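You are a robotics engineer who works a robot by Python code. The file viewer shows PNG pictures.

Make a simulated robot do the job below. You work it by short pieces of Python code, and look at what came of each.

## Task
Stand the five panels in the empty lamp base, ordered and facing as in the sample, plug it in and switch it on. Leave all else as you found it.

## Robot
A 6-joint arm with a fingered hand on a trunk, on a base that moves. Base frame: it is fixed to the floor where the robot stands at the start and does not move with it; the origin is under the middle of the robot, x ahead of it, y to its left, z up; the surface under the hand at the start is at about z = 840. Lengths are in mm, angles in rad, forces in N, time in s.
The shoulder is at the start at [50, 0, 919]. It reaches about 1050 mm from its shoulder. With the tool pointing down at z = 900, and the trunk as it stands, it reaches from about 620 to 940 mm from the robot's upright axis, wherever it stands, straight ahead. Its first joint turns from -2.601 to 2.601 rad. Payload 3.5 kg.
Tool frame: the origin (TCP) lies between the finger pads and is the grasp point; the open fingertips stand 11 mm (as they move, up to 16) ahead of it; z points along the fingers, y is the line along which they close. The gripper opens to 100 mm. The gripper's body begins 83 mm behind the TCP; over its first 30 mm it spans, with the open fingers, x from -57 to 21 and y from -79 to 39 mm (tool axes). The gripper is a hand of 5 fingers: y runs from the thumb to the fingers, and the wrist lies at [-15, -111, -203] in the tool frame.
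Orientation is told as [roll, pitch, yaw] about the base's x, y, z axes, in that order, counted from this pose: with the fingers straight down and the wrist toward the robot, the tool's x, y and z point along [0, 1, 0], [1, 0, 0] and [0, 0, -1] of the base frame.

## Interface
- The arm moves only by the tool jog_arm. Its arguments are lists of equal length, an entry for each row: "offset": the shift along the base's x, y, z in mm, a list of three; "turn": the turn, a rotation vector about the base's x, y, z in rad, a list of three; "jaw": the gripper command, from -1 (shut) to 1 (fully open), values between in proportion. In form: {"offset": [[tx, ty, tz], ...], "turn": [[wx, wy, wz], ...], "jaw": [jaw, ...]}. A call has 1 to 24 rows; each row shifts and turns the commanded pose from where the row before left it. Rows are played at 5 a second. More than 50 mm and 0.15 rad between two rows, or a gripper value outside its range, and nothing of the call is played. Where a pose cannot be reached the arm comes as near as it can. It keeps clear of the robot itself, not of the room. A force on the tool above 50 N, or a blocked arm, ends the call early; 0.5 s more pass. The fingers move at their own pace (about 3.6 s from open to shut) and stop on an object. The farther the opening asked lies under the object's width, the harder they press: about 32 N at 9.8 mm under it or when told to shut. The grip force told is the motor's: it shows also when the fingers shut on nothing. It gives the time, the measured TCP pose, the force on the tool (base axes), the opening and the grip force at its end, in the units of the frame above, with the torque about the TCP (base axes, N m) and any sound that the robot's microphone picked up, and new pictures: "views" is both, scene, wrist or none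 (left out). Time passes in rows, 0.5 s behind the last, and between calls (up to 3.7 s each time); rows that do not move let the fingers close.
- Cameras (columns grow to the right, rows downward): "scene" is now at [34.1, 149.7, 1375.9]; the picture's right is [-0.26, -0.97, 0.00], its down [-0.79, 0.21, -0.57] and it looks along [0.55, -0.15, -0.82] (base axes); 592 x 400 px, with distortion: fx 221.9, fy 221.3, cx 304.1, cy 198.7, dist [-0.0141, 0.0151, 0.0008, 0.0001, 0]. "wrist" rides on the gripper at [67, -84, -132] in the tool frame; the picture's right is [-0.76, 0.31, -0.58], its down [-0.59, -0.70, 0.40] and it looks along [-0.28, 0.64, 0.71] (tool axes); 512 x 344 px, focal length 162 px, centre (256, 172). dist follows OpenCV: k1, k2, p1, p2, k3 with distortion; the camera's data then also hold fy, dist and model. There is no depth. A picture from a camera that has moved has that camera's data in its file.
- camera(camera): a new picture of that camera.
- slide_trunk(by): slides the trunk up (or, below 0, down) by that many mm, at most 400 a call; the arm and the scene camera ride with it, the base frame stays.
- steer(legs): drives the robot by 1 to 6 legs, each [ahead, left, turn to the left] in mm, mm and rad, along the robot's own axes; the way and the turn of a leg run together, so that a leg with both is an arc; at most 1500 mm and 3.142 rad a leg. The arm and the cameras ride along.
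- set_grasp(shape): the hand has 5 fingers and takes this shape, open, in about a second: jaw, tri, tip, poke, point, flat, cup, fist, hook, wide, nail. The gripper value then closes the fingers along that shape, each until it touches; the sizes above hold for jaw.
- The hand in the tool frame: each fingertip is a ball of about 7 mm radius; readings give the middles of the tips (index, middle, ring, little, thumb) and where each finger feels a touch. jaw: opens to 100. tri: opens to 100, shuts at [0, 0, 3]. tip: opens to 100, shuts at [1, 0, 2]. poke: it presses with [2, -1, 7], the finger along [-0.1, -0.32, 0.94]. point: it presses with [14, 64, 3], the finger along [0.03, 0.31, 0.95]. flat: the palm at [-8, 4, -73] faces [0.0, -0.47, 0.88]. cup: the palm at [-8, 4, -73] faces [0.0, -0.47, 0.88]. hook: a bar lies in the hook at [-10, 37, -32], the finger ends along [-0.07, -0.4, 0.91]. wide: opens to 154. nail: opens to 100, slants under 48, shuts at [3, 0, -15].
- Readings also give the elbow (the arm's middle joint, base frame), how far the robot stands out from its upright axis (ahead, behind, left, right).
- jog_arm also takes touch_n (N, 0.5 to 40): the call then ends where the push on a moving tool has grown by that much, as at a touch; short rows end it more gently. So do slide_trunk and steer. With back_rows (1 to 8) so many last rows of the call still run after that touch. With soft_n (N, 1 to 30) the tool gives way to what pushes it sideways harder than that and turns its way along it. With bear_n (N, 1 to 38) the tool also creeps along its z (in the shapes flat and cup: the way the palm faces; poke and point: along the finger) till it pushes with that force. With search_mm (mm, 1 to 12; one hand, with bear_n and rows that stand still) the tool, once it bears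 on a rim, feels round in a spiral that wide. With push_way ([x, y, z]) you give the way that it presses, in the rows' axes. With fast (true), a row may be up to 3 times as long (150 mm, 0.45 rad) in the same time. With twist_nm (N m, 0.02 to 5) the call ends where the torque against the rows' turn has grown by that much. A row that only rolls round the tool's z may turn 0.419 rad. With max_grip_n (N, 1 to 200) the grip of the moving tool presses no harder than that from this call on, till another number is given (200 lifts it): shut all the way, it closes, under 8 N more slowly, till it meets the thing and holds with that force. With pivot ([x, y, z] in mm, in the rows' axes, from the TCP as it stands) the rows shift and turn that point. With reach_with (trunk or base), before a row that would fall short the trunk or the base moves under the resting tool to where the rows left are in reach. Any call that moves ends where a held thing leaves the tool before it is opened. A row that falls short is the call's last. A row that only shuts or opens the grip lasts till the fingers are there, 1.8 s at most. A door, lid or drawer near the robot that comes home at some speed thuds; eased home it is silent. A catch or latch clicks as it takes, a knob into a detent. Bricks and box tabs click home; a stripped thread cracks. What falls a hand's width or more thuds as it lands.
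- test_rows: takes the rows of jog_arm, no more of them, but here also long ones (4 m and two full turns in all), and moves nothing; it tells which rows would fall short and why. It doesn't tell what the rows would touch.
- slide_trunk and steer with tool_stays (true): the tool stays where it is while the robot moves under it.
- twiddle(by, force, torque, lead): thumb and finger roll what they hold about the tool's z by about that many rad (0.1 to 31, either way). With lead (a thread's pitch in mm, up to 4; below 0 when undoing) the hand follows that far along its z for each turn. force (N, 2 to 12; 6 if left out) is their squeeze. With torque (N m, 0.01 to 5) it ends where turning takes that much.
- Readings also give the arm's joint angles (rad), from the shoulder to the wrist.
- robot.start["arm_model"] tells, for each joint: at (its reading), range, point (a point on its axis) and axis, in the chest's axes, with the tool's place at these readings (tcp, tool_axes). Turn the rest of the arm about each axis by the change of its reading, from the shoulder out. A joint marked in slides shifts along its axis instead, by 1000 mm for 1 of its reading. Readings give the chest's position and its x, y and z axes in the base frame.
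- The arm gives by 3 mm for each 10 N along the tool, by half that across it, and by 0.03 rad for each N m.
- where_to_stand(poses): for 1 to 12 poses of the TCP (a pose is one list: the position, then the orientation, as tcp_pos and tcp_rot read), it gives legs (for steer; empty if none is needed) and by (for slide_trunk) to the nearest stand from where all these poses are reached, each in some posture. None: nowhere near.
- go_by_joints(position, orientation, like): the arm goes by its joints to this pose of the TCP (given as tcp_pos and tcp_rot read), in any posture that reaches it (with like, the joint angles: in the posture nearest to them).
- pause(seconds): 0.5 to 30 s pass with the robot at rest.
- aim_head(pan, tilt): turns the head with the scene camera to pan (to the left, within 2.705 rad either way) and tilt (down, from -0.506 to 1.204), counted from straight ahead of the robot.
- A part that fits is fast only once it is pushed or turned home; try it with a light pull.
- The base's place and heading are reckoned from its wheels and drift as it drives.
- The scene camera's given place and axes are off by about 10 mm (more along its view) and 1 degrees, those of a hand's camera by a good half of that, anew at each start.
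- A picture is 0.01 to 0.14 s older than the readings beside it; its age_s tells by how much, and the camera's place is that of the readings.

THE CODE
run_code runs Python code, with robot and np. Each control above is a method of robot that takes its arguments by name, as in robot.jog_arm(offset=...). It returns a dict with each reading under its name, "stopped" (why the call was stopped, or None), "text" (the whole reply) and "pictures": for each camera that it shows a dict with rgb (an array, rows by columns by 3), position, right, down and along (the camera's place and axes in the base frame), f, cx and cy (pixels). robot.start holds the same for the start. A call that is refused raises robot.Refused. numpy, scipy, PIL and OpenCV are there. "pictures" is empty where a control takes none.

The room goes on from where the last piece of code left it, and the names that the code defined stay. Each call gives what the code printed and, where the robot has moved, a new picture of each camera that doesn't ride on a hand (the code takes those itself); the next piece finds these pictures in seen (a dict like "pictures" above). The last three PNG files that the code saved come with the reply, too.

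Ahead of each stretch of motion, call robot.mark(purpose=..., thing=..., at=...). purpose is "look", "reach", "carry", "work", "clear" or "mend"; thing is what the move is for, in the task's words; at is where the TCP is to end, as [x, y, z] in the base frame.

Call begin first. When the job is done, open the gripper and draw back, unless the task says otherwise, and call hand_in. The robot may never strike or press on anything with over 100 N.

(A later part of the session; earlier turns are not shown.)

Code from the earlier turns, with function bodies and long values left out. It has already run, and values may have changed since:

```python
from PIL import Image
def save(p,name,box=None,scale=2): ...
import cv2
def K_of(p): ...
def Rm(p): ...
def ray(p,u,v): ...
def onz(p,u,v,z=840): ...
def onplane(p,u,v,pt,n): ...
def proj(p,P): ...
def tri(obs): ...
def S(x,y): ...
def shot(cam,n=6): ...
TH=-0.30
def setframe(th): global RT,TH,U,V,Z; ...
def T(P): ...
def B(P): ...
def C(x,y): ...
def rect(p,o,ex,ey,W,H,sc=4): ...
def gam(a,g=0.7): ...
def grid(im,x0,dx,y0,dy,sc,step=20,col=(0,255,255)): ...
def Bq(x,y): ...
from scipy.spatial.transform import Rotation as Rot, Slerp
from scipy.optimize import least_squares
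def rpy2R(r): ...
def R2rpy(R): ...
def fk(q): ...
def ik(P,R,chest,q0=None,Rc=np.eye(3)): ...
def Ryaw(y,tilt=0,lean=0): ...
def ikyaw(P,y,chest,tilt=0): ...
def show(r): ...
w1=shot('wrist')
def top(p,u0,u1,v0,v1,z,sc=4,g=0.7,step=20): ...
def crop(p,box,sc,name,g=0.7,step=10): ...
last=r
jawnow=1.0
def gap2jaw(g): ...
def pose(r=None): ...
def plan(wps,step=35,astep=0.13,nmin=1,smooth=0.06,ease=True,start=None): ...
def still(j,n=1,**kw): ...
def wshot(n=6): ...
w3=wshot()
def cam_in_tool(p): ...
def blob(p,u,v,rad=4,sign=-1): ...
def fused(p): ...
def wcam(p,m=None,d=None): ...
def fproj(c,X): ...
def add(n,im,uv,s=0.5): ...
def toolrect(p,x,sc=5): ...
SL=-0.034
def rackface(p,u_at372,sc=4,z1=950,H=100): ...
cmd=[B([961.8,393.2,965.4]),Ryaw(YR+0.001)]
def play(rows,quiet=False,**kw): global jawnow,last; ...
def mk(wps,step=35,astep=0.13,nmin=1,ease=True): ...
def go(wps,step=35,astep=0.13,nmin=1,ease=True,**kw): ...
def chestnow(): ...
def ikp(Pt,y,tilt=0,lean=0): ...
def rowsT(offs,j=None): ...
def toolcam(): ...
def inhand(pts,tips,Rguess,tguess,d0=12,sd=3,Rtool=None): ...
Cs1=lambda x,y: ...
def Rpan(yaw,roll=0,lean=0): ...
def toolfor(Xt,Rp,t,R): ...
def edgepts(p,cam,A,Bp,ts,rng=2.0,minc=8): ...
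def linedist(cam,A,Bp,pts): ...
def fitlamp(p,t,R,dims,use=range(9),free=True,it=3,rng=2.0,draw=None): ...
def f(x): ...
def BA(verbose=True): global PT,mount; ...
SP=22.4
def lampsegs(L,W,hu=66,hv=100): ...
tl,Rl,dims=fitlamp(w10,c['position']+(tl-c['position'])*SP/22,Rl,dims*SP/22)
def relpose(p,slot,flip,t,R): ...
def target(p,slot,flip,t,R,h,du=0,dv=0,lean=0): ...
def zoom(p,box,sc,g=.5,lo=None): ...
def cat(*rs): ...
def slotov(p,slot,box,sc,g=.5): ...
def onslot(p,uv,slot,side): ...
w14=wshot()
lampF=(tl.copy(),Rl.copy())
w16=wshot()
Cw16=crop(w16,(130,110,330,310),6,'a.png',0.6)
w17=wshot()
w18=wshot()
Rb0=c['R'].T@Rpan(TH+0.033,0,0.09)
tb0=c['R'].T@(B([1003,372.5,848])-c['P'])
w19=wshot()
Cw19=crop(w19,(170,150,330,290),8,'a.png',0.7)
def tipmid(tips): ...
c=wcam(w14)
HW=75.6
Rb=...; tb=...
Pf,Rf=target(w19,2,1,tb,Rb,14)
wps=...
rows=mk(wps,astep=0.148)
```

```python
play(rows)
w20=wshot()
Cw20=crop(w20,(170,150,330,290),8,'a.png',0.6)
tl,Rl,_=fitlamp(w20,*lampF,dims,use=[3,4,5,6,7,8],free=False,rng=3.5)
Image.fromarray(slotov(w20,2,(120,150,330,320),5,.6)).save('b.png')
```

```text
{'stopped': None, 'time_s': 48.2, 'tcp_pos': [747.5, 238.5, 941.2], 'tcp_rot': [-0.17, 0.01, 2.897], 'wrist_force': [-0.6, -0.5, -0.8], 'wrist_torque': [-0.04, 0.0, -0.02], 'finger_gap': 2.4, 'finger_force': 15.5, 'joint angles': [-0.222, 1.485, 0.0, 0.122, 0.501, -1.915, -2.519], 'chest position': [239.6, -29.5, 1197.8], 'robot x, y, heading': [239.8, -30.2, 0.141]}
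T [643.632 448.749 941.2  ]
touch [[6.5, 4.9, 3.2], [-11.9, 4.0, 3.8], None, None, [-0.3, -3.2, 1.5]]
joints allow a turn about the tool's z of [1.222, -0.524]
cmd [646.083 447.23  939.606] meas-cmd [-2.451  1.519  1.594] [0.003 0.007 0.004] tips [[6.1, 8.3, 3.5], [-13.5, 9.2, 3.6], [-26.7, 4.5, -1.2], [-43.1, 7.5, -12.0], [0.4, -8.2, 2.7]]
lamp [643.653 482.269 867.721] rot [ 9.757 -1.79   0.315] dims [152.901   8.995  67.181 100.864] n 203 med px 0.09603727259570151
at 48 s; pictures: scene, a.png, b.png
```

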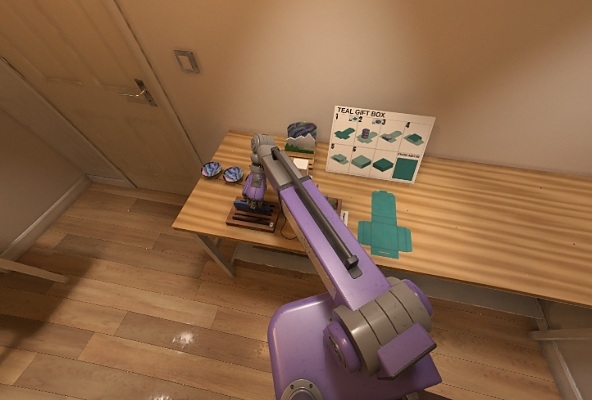

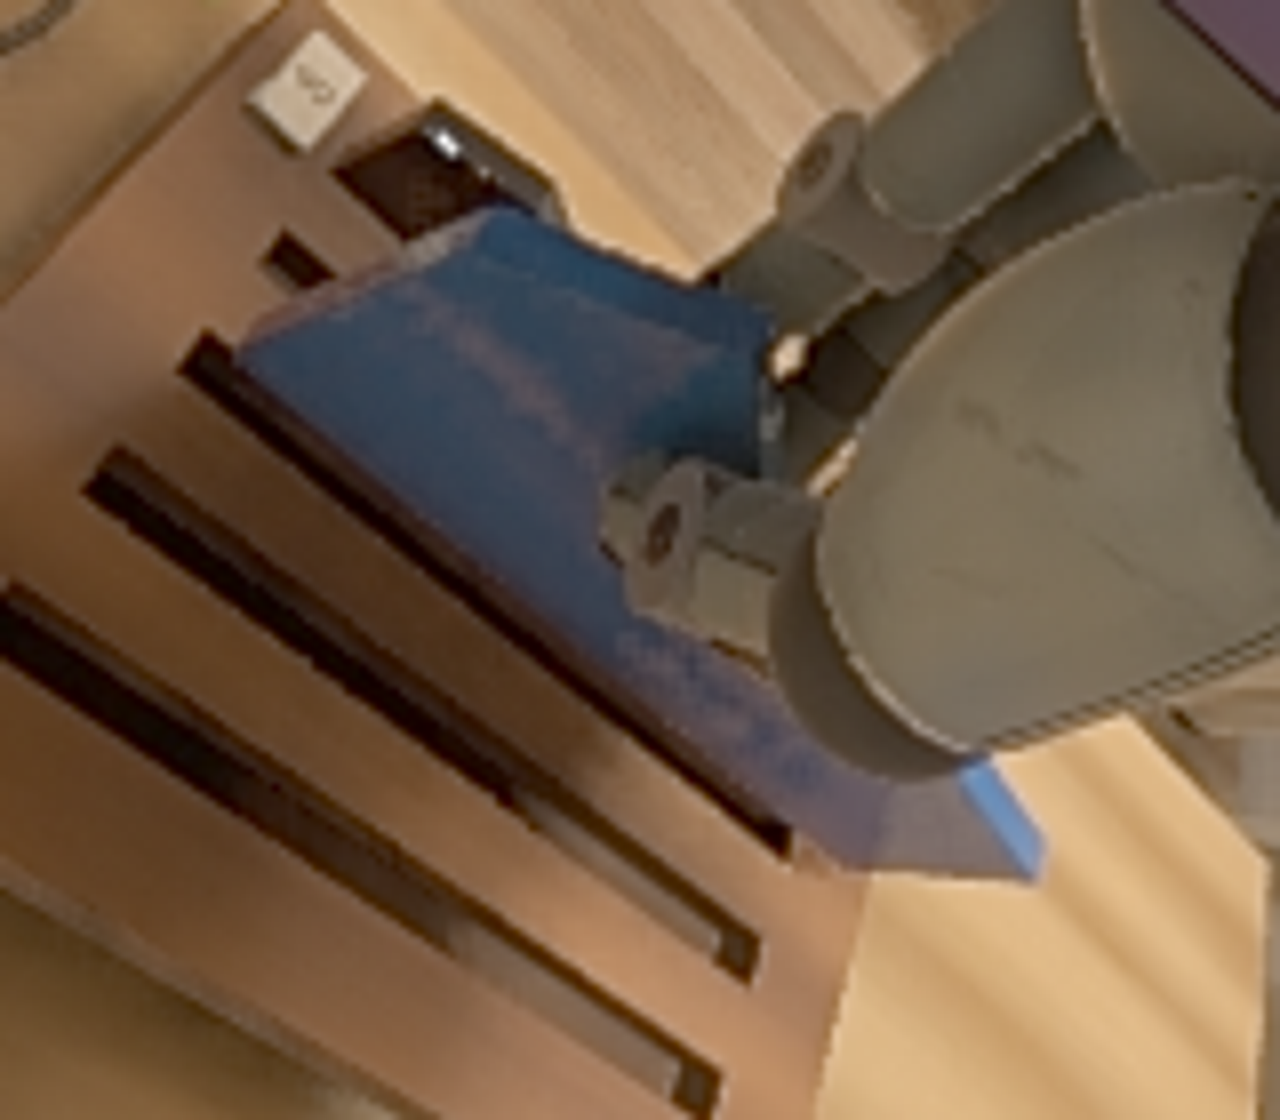

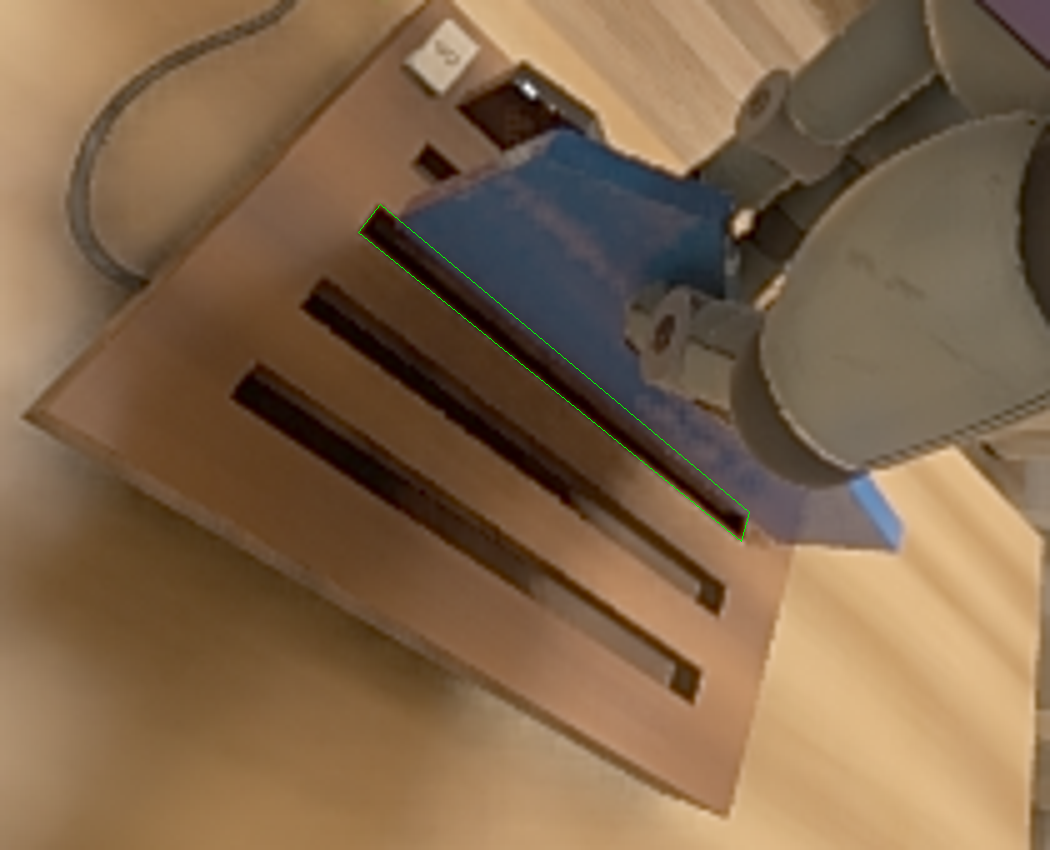

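```python
def fitlamp2(p,t,R,sel,rot0,z0=869.2,it=3,rng=2.5,srot=.0015,sz=.8):
    """sel: {segment index: (t0,t1)}; per slot i: 4i front edge, 4i+1 back edge, 4i+2 right end, 4i+3 left end; 20 left side, 21 right side, 22 back, 23 front"""
    cam=wcam(p);S=lampsegs(*dims);S[23]=((-dims[2],-dims[3],0),(-dims[2],dims[3],0),'l',8)
    for k in range(it):
        E={j:edgepts(p,cam,t+R@S[j][0],t+R@S[j][1],np.linspace(*(rg or (.04,.96)),max(3,int(24*((rg[1]-rg[0]) if rg else 1)))) if S[j][2]=='l' else [.3,.4,.5,.6,.7],rng if k==0 else 1.2) for j,rg in sel.items()}
        def f(x):
            Rr=RT.T@Rot.from_rotvec(x[3:6]).as_matrix()
            return np.concatenate([linedist(cam,x[:3]+Rr@S[j][0],x[:3]+Rr@S[j][1],e)/.3 for j,e in E.items()]+[(x[3:6]-rot0)/srot,[(x[2]-z0)/sz]])
        r=least_squares(f,np.r_[t,Rot.from_matrix(RT@R).as_rotvec()],loss='soft_l1',x_scale='jac');x=r.x;t=x[:3];R=RT.T@Rot.from_rotvec(x[3:6]).as_matrix()
    print('lamp',T(t),'rot',x[3:]*1000,'n',len(r.fun),'med px',np.median(abs(r.fun))*.3)
    return t,R
ROTF=np.array([.004,-.006,.0017])
sel={j:None for j in [6,9,10,12,13,14,15,16,17,18,19]};sel[20]=(.55,.95)
tl,Rl=fitlamp2(w20,tl,Rl,sel,ROTF)
tb,Rb=inhand([((-1,HW,None),Cw20(231,353)),((-1,HW,47.4),Cw20(470,251)),((1,HW,47.4),Cw20(495,202)),((1,HW,None),Cw20(251,319)),((-1,-HW,None),Cw20(848,869)),((-1,-HW,29.7),Cw20(1036,885)),((1,-HW,29.7),Cw20(1045,840)),((-1,HW-27,71.3),Cw20(764,357)),((1,HW-27,71.3),Cw20(778,310))],last['fingertips'],Rb,tb,10.7,.7)
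relpose(w20,2,1,tb,Rb)
def targ(p,slot,flip,t,R,h,du=0,dv=0,up=0,lean=0):
    """near (hand +x) bottom corner at height h, shifted dv toward the far end; far end raised by angle up"""
    c=wcam(p);Rf=Rl@Rot.from_euler('y',lean).as_matrix()@Rpan(np.pi*flip);Rp=Rf@Rot.from_euler('x',-up).as_matrix()
    N=tl+Rl@[(slot-2)*SP+du,0,h]+Rf@[0,HW-dv,0];X=N-Rp@[0,HW,0];Rt=Rp@R.T
    return p['cmd'][0]+X-Rt@t-c['P'],Rt@c['R'].T@p['cmd'][1]
def wshot(n=6):
    p=shot('wrist',n);p['r']=last;p['cmd']=(cmd[0].copy(),cmd[1].copy());return p
w20['cmd']=(cmd[0].copy(),cmd[1].copy())
P,R=targ(w20,2,1,tb,Rb,2,dv=2,up=.025)
go([(P,R,None)],step=7,astep=.04)
w21=wshot()
tl,Rl=fitlamp2(w21,tl,Rl,{j:v for j,v in sel.items() if j not in(9,10)},ROTF)
relpose(w21,2,1,tb,Rb)
def both(p,slot,t,R,box,sc,g=.6,hs=(58,40)):
    im=slotov(p,slot,box,sc,g);tc=toolcam()
    for Q in ([(-3.5,HW,hs[0]),(-3.5,HW,0),(-3.5,-HW,0),(-3.5,-HW,hs[1])],[(-3.5,HW,0),(3.5,HW,0),(3.5,HW,hs[0])]):
        uv=((fproj(tc,t+np.array(Q)@R.T)+.5-box[:2])*sc).round().astype(np.int32);cv2.polylines(im,[uv],False,(255,255,0),1)
    return im
def ends(p,slot,t,R,name='a.png',g=.6,hs=(58,40)):
    uv=fproj(toolcam(),t+np.array([(-3.5,HW,0),(-3.5,-HW,0)])@R.T).round().astype(int)
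    bx=[(uv[0,0]-12,uv[0,1]-22,uv[0,0]+38,uv[0,1]+18),(uv[1,0]-22,uv[1,1]-24,uv[1,0]+28,uv[1,1]+16)]
    Image.fromarray(np.vstack([np.hstack([zoom(p,b,14,g) for b in bx]),np.hstack([both(p,slot,t,R,b,14,g,hs) for b in bx])])).save(name);return bx
ends(w21,2,tb,Rb)
```

```text
lamp [643.88  482.001 868.379] rot [ 3.863 -5.782  1.927] n 163 med px 0.09973869762762416
res [-0.5  0.3 -1.1 -0.8 -0.5  1.5  1.8 -0.3 -0.5  0.3  0.2 -0.6 -0.5  0.2
 -0.1 -0.5  1.3 -0.4  0.6  0.5] depth 11.024953507119097 sd [0.325 0.391 0.771 0.006 0.003 0.003 0.548]
turn from guess (panel axes) [-0.001 -0.001 -0.002] shift [-0.684  0.419  1.139] TCP in panel [ 0.274 33.52  56.884]
panel rel slot: d [ 1.158  0.514 15.838] ang [-0.002  0.004 -0.001]
{'stopped': None, 'time_s': 49.3, 'tcp_pos': [746.7, 239.0, 926.8], 'tcp_rot': [-0.196, 0.02, 2.893], 'wrist_force': [0.7, -0.1, -1.4], 'wrist_torque': [-0.03, 0.0, 0.04], 'finger_gap': 2.4, 'finger_force': 16.0, 'joint angles': [-0.216, 1.461, 0.0, 0.119, 0.508, -1.876, -2.546], 'chest position': [239.6, -29.6, 1197.8], 'robot x, y, heading': [239.8, -30.2, 0.141]}
T [642.72 448.99 926.8 ]
touch [[6.0, 5.2, 2.5], [-12.3, 3.7, 3.7], None, None, [0.8, -2.6, 3.2]]
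joints allow a turn about the tool's z of [1.222, -0.524]
cmd [644.799 447.223 926.732] meas-cmd [-2.078  1.767  0.068] [ 0.001  0.003 -0.001] tips [[6.5, 9.9, 3.2], [-12.0, 8.9, 4.0], [-26.7, 4.5, -1.2], [-43.1, 7.5, -12.0], [0.4, -8.2, 2.7]]
lamp [643.803 483.233 868.397] rot [ 4.128 -6.224  0.646] n 133 med px 0.09904501942420864
panel rel slot: d [0.043 1.398 2.524] ang [ 0.025 -0.003 -0.003]
at 49 s; pictures: scene, a.png
```

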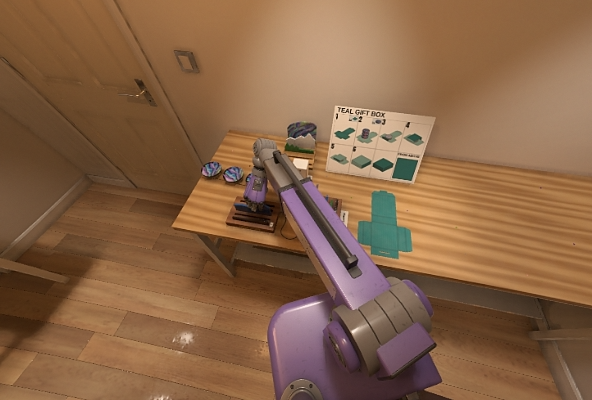

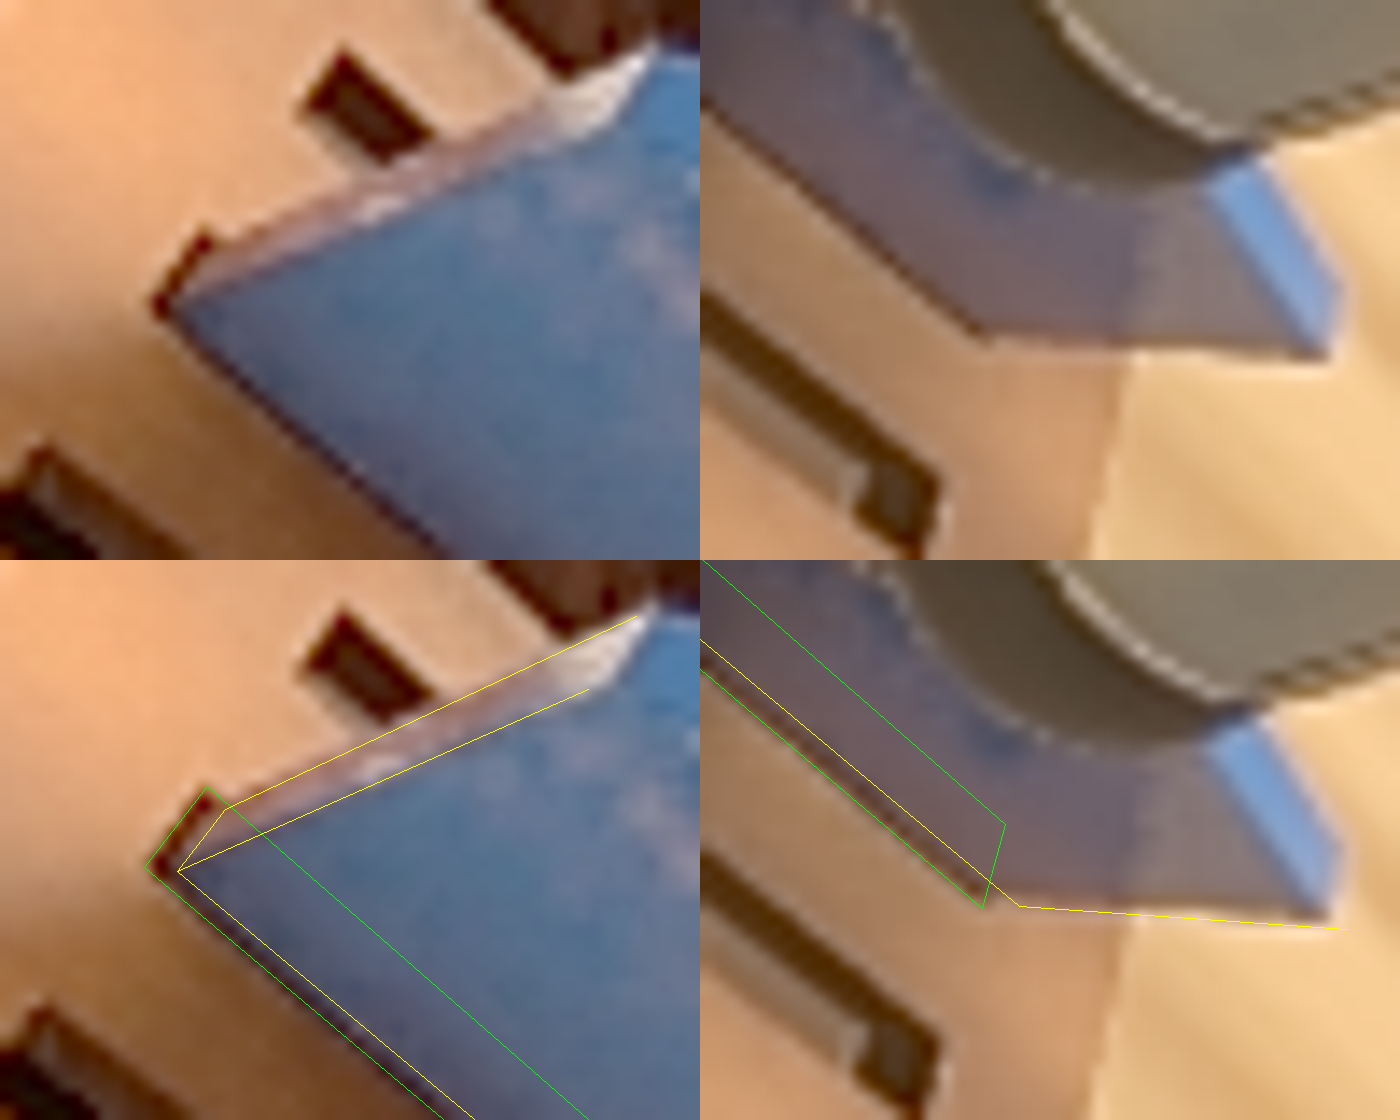

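```python
def seq(poses,j=None):
    P,R=cmd[0].copy(),cmd[1].copy();rows=dict(offset=[],turn=[],jaw=[])
    for p,q in poses:
        rows['offset'].append(list(p-P));rows['turn'].append(list(Rot.from_matrix(q@R.T).as_rotvec()));rows['jaw'].append(jawnow if j is None else j);P,R=p,q
    return rows
rows=seq([targ(w21,2,1,tb,Rb,h,dv=dv,up=up) for h,dv,up in [(-1,1.3,.025),(-2.5,0.2,.025),(-4,-0.2,.02),(-6,0,.01),(-8.5,0,0),(-10.5,0,0)]])
play(rows,touch_n=4)
w22=wshot()
tl,Rl=fitlamp2(w22,tl,Rl,{j:v for j,v in sel.items() if j not in(9,10)},ROTF)
relpose(w22,2,1,tb,Rb);ends(w22,2,tb,Rb)
```

```text
{'stopped': None, 'time_s': 50.8, 'tcp_pos': [746.8, 239.1, 915.3], 'tcp_rot': [-0.173, 0.014, 2.894], 'wrist_force': [0.9, 0.4, 3.0], 'wrist_torque': [-0.03, -0.01, 0.01], 'finger_gap': 5.4, 'finger_force': 16.5, 'joint angles': [-0.222, 1.443, 0.0, 0.122, 0.494, -1.874, -2.543], 'chest position': [239.5, -29.7, 1197.9], 'robot x, y, heading': [239.8, -30.2, 0.141]}
T [642.786 449.115 915.3  ]
touch [[6.4, 4.7, 3.0], [-12.3, 4.5, 3.9], None, None, [0.2, -2.8, 2.3]]
joints allow a turn about the tool's z of [1.222, -0.524]
cmd [645.142 447.28  914.563] meas-cmd [-2.356  1.836  0.737] [ 0.003  0.003 -0.003] tips [[6.5, 9.9, 3.2], [-12.0, 8.9, 4.0], [-26.7, 4.5, -1.2], [-43.1, 7.5, -12.0], [0.4, -8.2, 2.7]]
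lamp [644.092 483.776 868.677] rot [ 3.87  -6.373  0.029] n 133 med px 0.09678750371484841
panel rel slot: d [-0.259 -0.868 -9.471] ang [ 0.003  0.    -0.001]
at 51 s; pictures: scene, a.png
```

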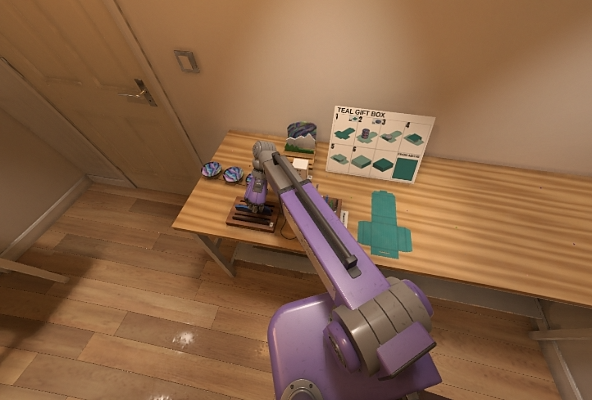

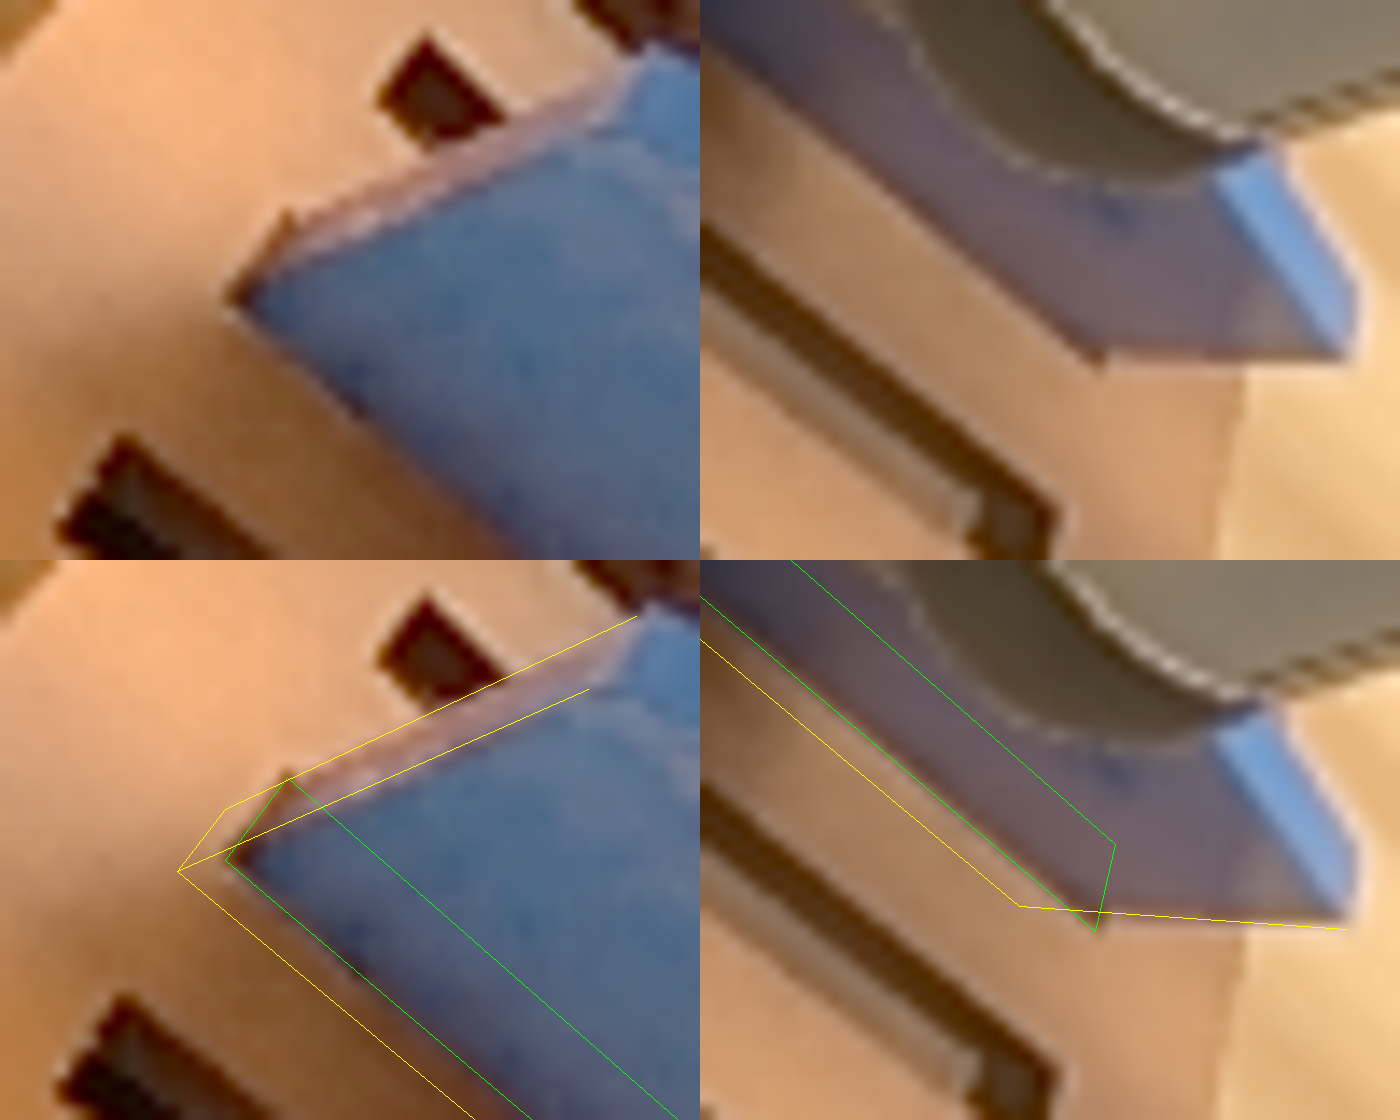

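```python
lampF=(tl.copy(),Rl.copy())
cmd[0]=cmd[0]+B([-2.0,1.8,0.7])
p0=T(cmd[0])
robot.mark(purpose='clear',thing='blue panel',at=list(B(p0+[0,0,48])))
still(gap2jaw(18),1,quiet=True);print(last['finger_gap'],last.get('touch'))
w23=wshot()
ends(w23,2,tb,Rb,'b.png')
ims=[grid(gam(rect(wcam(p),(1039.3+SL*(460-436),460,920),(-SL,-1,0),(0,0,-1),90,60,8),.6),460,-1,920,-1,8,10) for p in (w16,w17,w1,w3)]
Image.fromarray(np.vstack([np.hstack(ims[:2]),np.hstack(ims[2:])])).save('a.png')
```

```text
17.4 None
at 53 s; pictures: scene, b.png, a.png
```

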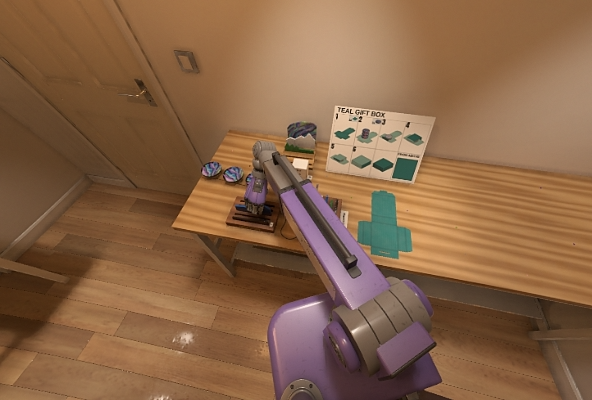

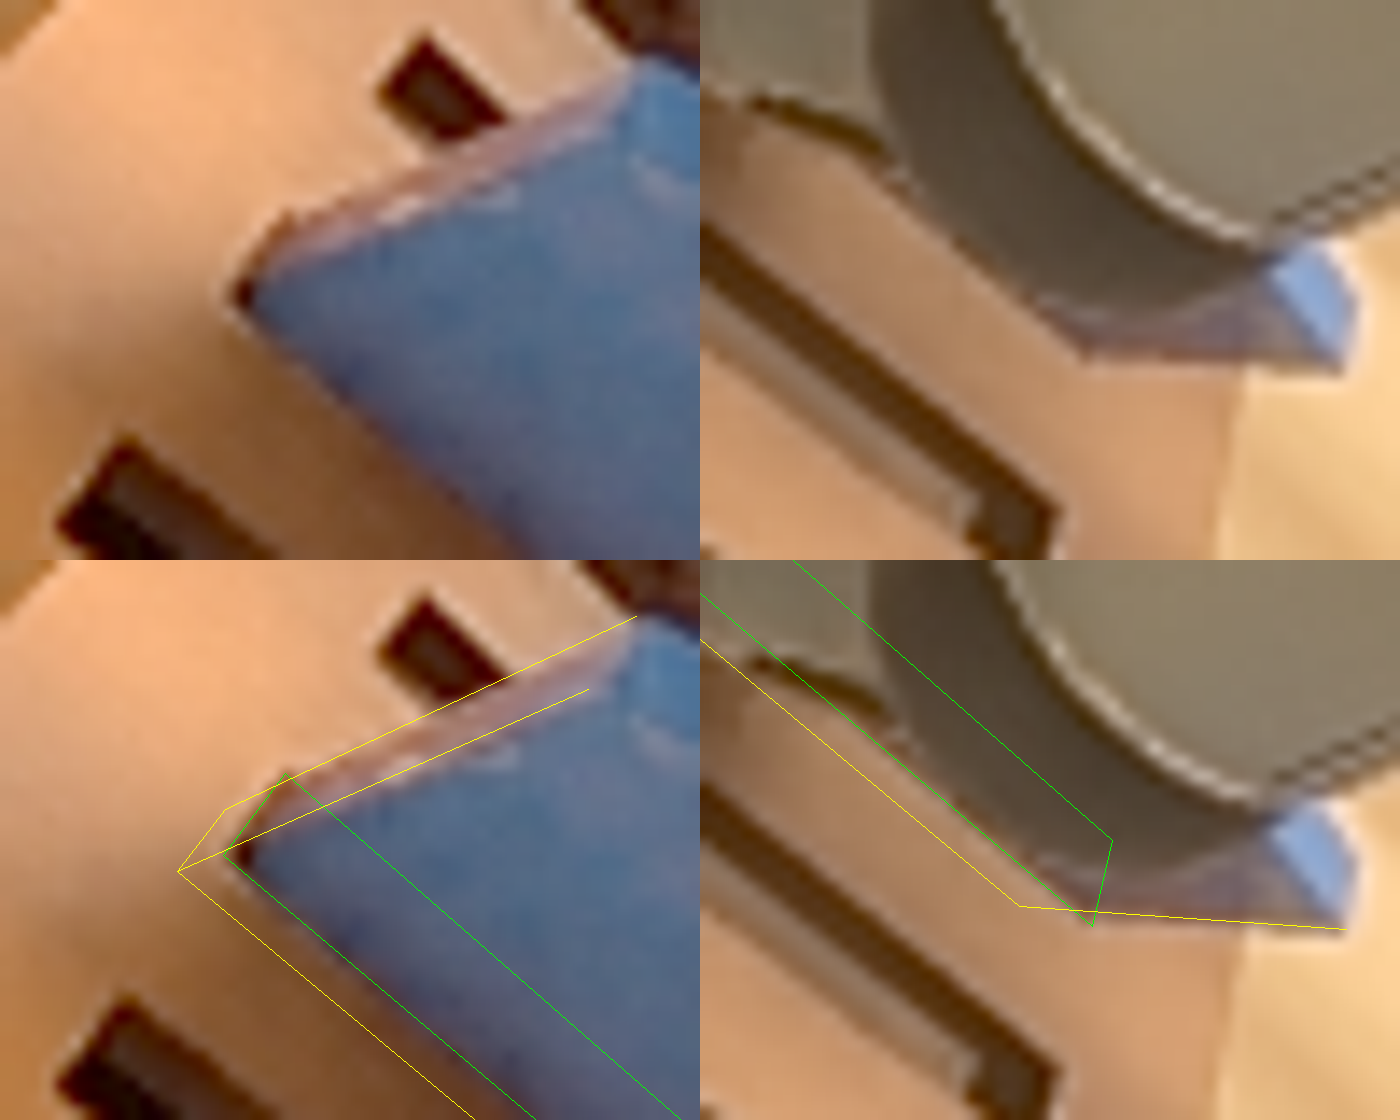

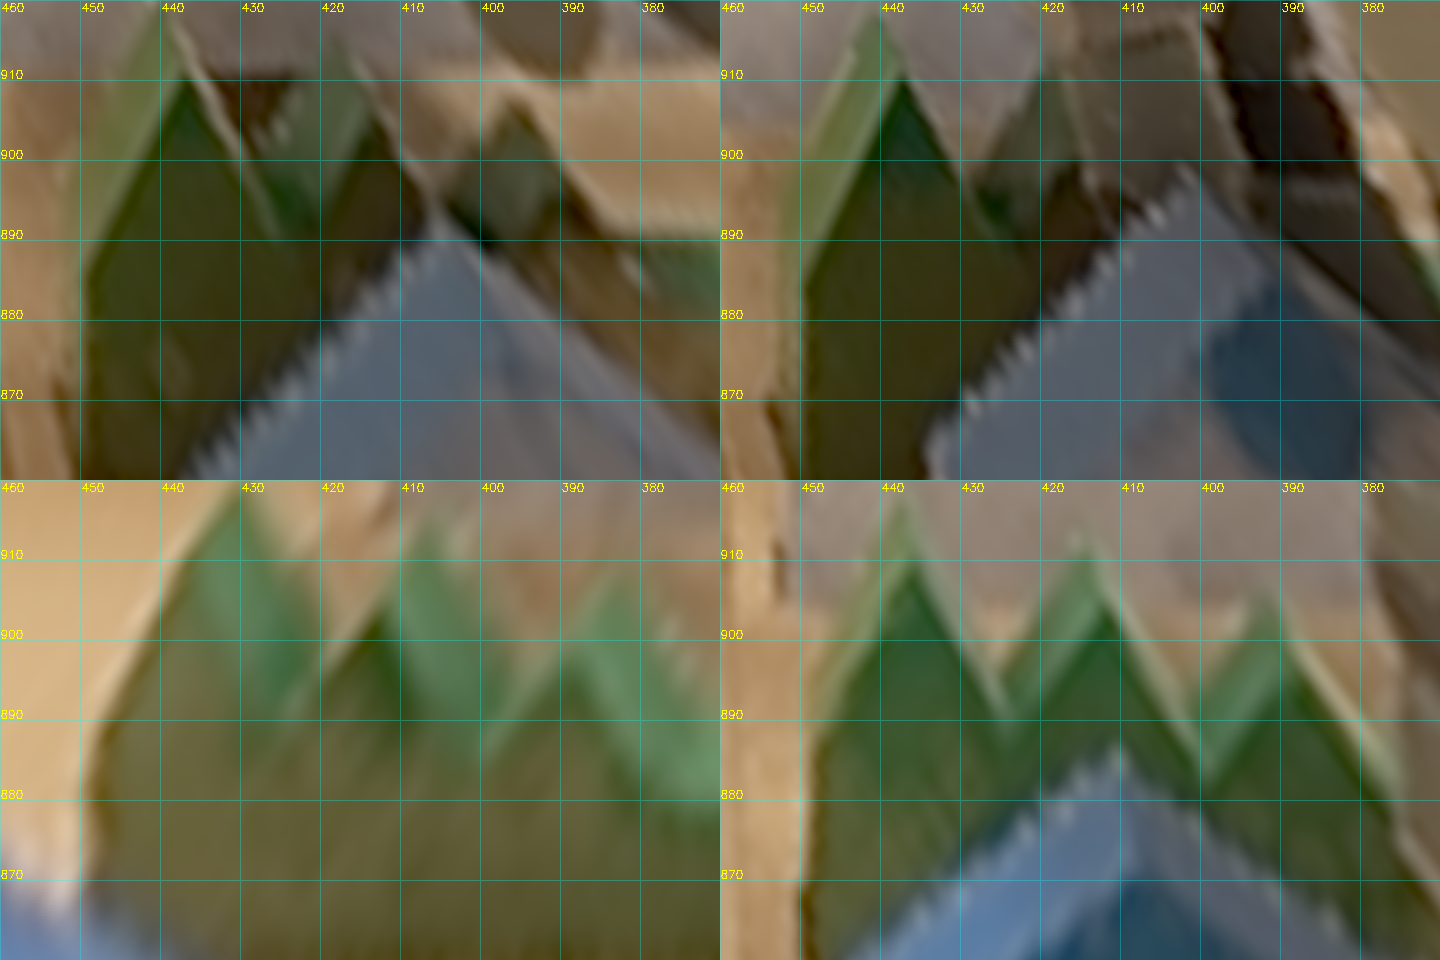

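```python
robot.mark(purpose='reach',thing='green panel',at=list(B([1042,438.5,890])))
Rg_=Ryaw(TH+0.033,-.12,-.26)
wps=[(B(p0+[0,0,52]),None,None),(B([690,450,980]),Ryaw(TH+2.65,-.15),None),(B([830,450,990]),Ryaw(TH+1.5,-.13,-.08),gap2jaw(15)),(B([980,442,970]),Ryaw(TH+.4,-.12,-.2),None),(B([1041,438.5,930]),Rg_,None)]
rows=mk(wps,astep=0.148);print(len(rows['jaw']),T(np.array(rows['offset'][:3])),robot.test_rows(**{k:v[:24] for k,v in rows.items()})['text'])
```

```text
24 [[ 0.003  0.    17.368]
 [ 1.791  0.035 30.283]
 [10.815  0.212  7.768]] every row is in reach
fingertips at the last pose, as now bent (base frame): [[1143.0, 111.0, 929.0], [1137.0, 96.0, 931.0], [1132.0, 80.0, 937.0], [1127.0, 67.0, 951.0], [1107.0, 114.0, 922.0]]
at 53 s; pictures: scene
```

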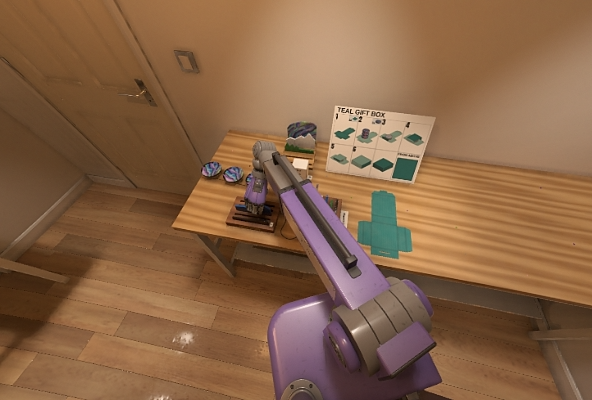

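```python
play(rows)
w24=wshot()
Cw24=crop(w24,(130,110,330,310),6,'a.png',0.6)
c=wcam(w24);print(T(c['P']))
for n in ['rack_fl','g_t1','g_t2','w_lt','w_p1']: print(n,((fproj(c,PT[n])[0]+.5-[130,110])*6).round())
```

```text
{'stopped': None, 'time_s': 58.0, 'tcp_pos': [1125.0, 108.9, 927.9], 'tcp_rot': [-0.124, -0.263, -0.235], 'wrist_force': [-0.7, 0.4, -0.6], 'wrist_torque': [-0.01, 0.01, 0.01], 'finger_gap': 14.6, 'finger_force': 0.0, 'joint angles': [-0.108, 1.428, 0.0, 0.23, -0.73, -0.752, 0.833], 'chest position': [240.0, -29.8, 1197.8], 'robot x, y, heading': [239.7, -30.2, 0.141]}
T [1042.571  436.496  927.9  ]
joints allow a turn about the tool's z of [1.047, -1.92]
cmd [1041.   438.5  930. ] meas-cmd [ 1.571 -2.004 -2.1  ] [-0.001 -0.005  0.   ] tips [[6.1, 15.5, 3.8], [-11.3, 15.4, 3.5], [-26.8, 15.8, 0.4], [-43.5, 16.9, -11.2], [0.4, -16.3, 2.8]]
[1042.201  435.692  928.121]
rack_fl [  88. 1351.]
g_t1 [691. 625.]
g_t2 [757. 710.]
w_lt [635. 475.]
w_p1 [764. 506.]
at 58 s; pictures: scene, a.png
```

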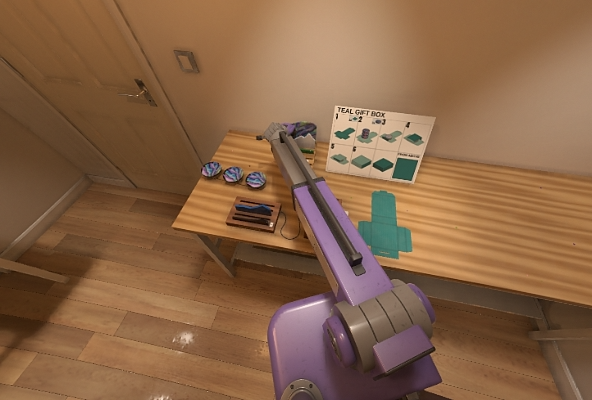

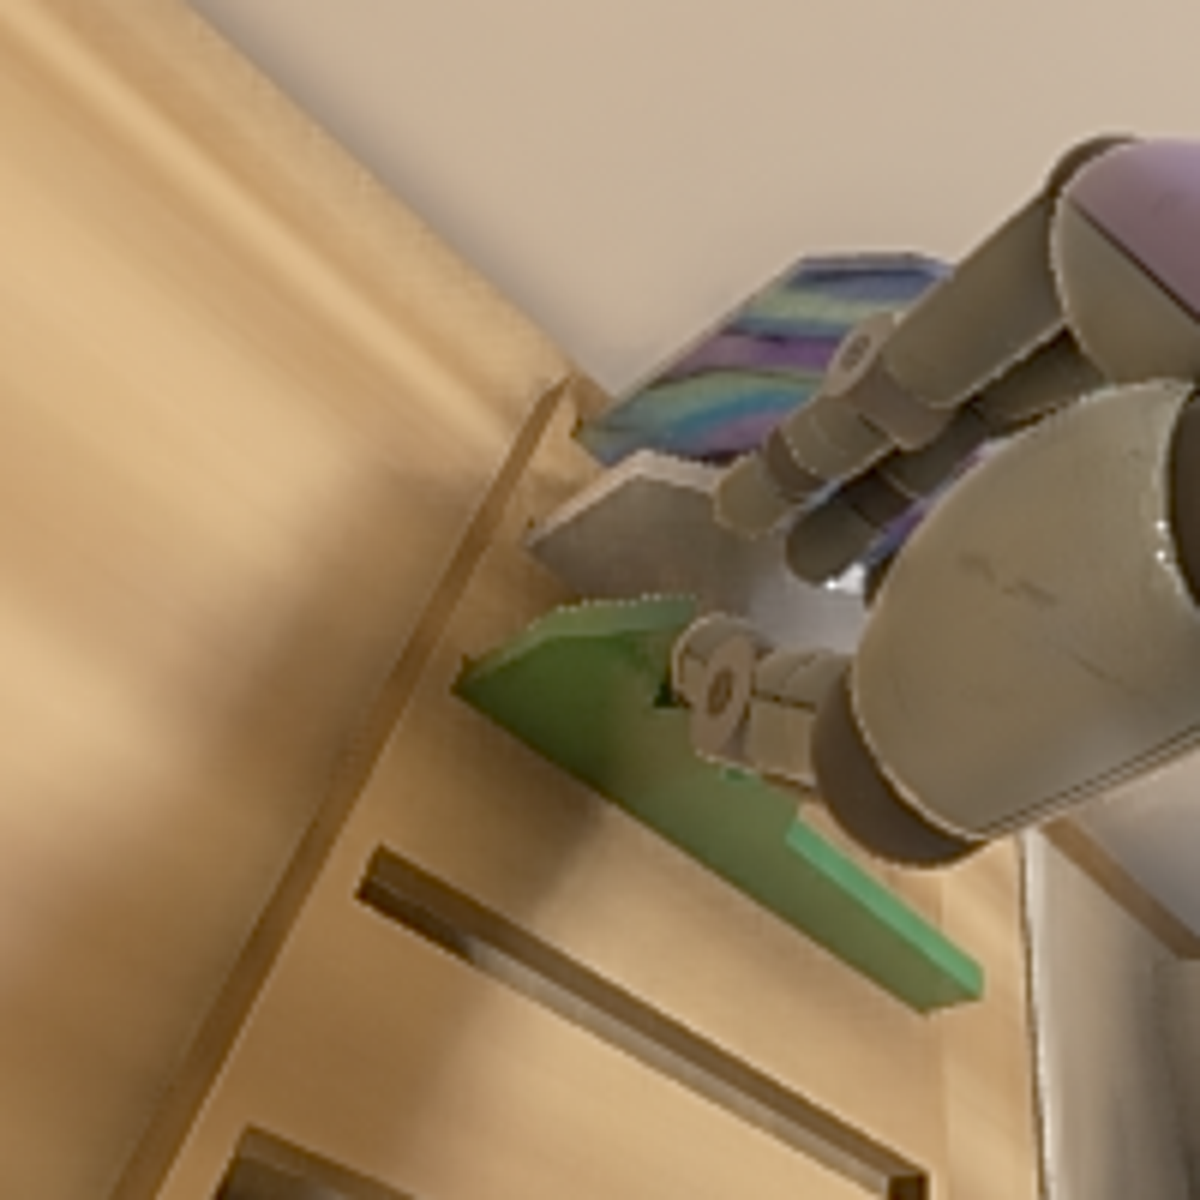

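```python
go([(B([1041.5,439.3,891.3]),None,None)],step=8,touch_n=3)
w25=wshot()
Cw25=crop(w25,(170,150,330,290),8,'a.png',0.6)
c=wcam(w25);print(T(c['P']))
print(T(c['P']+np.array(last['fingertips'])@c['R'].T))
for n in ['g_t1','w_lt']: print(n,((fproj(c,PT[n])[0]+.5-[170,150])*8).round())
print(((fproj(c,B([[1038.9,448.5,858.4],[1038.9,448.5,886]]))+.5-[170,150])*8).round())
```

```text
{'stopped': None, 'time_s': 60.1, 'tcp_pos': [1123.8, 109.5, 890.2], 'tcp_rot': [-0.127, -0.263, -0.232], 'wrist_force': [0.7, 0.3, 0.2], 'wrist_torque': [-0.01, 0.01, 0.0], 'finger_gap': 14.6, 'finger_force': 0.1, 'joint angles': [-0.112, 1.377, 0.0, 0.237, -0.771, -0.717, 0.887], 'chest position': [240.1, -29.7, 1197.8], 'robot x, y, heading': [239.8, -30.2, 0.141]}
T [1041.248  436.715  890.2  ]
joints allow a turn about the tool's z of [1.047, -1.745]
cmd [1041.5  439.3  891.3] meas-cmd [-0.252 -2.585 -1.1  ] [-0.004 -0.004  0.002] tips [[6.1, 15.5, 3.8], [-11.3, 15.4, 3.5], [-26.8, 15.8, 0.4], [-43.5, 16.9, -11.2], [0.4, -16.3, 2.8]]
[1041.593  436.498  890.084]
[[1057.325  443.153  889.731]
 [1057.751  425.92   892.118]
 [1057.848  410.909  897.086]
 [1056.4    395.678  910.523]
 [1026.622  435.52   883.114]]
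g_t1 [827. 395.]
w_lt [706. 197.]
[[467. 502.]
 [609. 419.]]
at 60 s; pictures: scene, a.png
```

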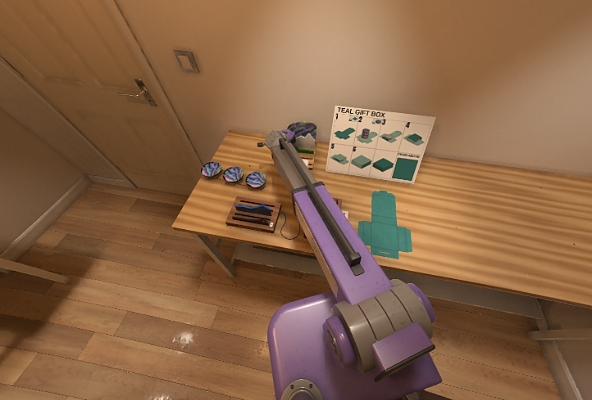

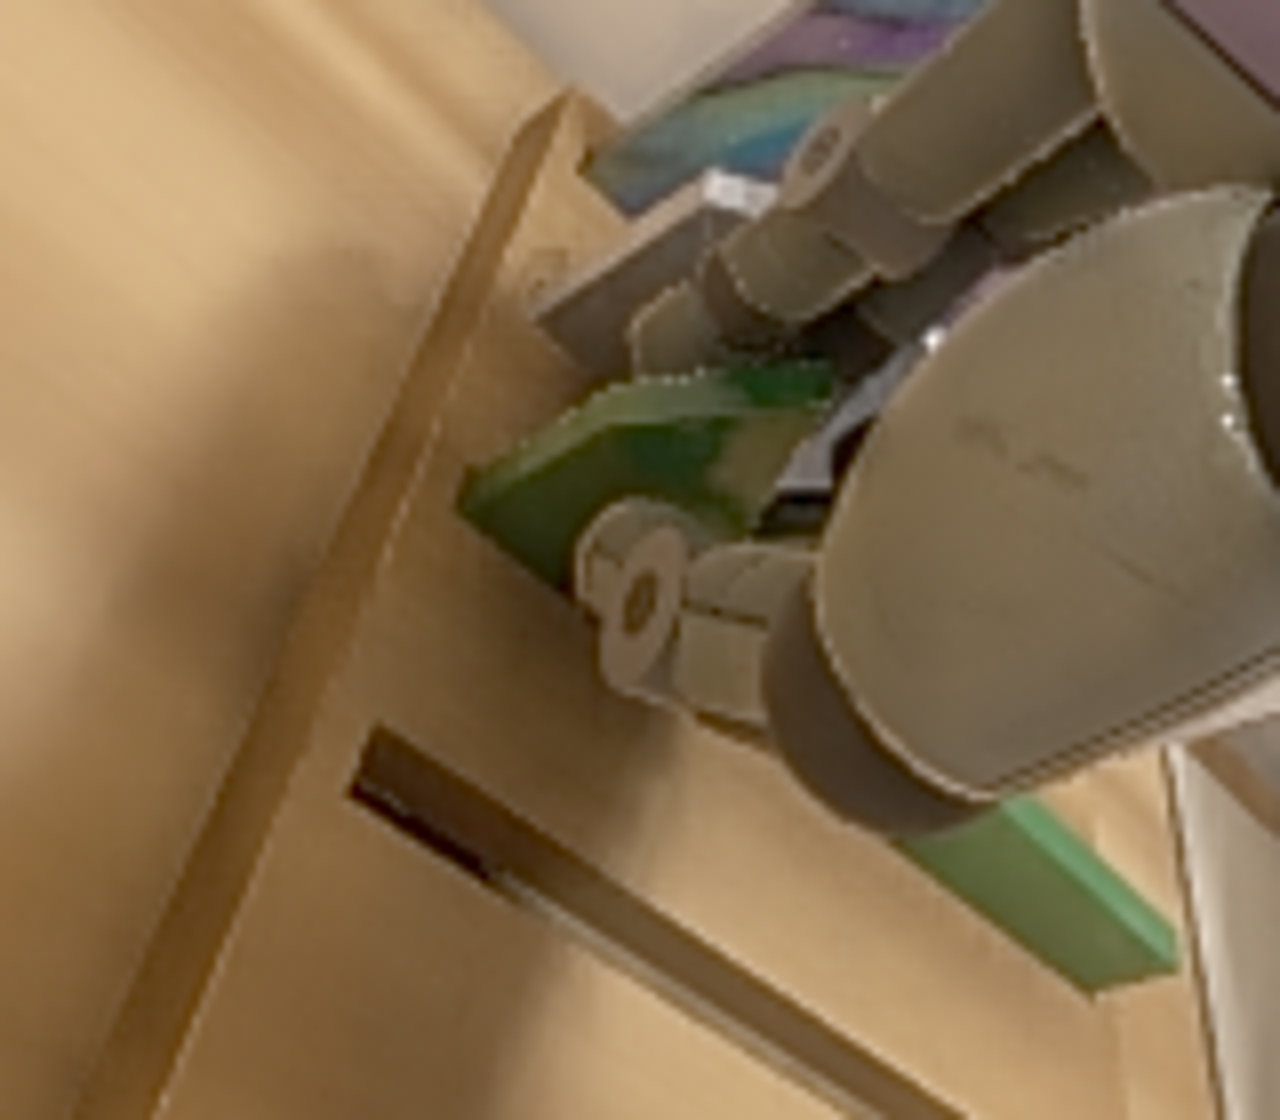

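```python
play(cat(rowsT([(0.3,1.8,-1.6)]),rowsT([(0,0,0)]*2,-1)),max_grip_n=16)
w26=wshot()
Cw26=crop(w26,(170,150,330,290),8,'a.png',0.6)
c=wcam(w26);print(T(c['P']+np.array(last['fingertips'])@c['R'].T))
```

```text
{'stopped': None, 'time_s': 62.6, 'tcp_pos': [1124.3, 111.8, 889.6], 'tcp_rot': [-0.124, -0.262, -0.229], 'wrist_force': [-0.6, -0.1, -0.6], 'wrist_torque': [-0.02, 0.06, 0.01], 'finger_gap': 2.2, 'finger_force': 15.8, 'joint angles': [-0.113, 1.375, 0.0, 0.239, -0.771, -0.717, 0.887], 'chest position': [240.0, -29.7, 1197.8], 'robot x, y, heading': [239.7, -30.2, 0.141]}
T [1041.046  439.06   889.6  ]
mean force [-1.47, 0.17, -0.11]
touch [[6.7, 2.6, -0.3], [-11.7, 2.5, 3.4], [-27.4, 2.7, -0.8], None, [-0.1, -5.9, 3.0]]
joints allow a turn about the tool's z of [1.047, -1.745]
cmd [1041.8  441.1  889.7] meas-cmd [-0.754 -2.04  -0.1  ] [-0.001 -0.004  0.006] tips [[7.7, 7.3, 1.5], [-11.0, 7.3, 4.3], [-28.3, 7.7, 0.1], [-42.9, 7.4, -12.0], [-0.4, -11.1, 2.0]]
[[1048.971  447.251  888.187]
 [1050.399  428.401  887.77 ]
 [1050.301  411.718  893.994]
 [1047.332  398.512  907.278]
 [1031.674  437.925  883.913]]
at 63 s; pictures: scene, a.png
```

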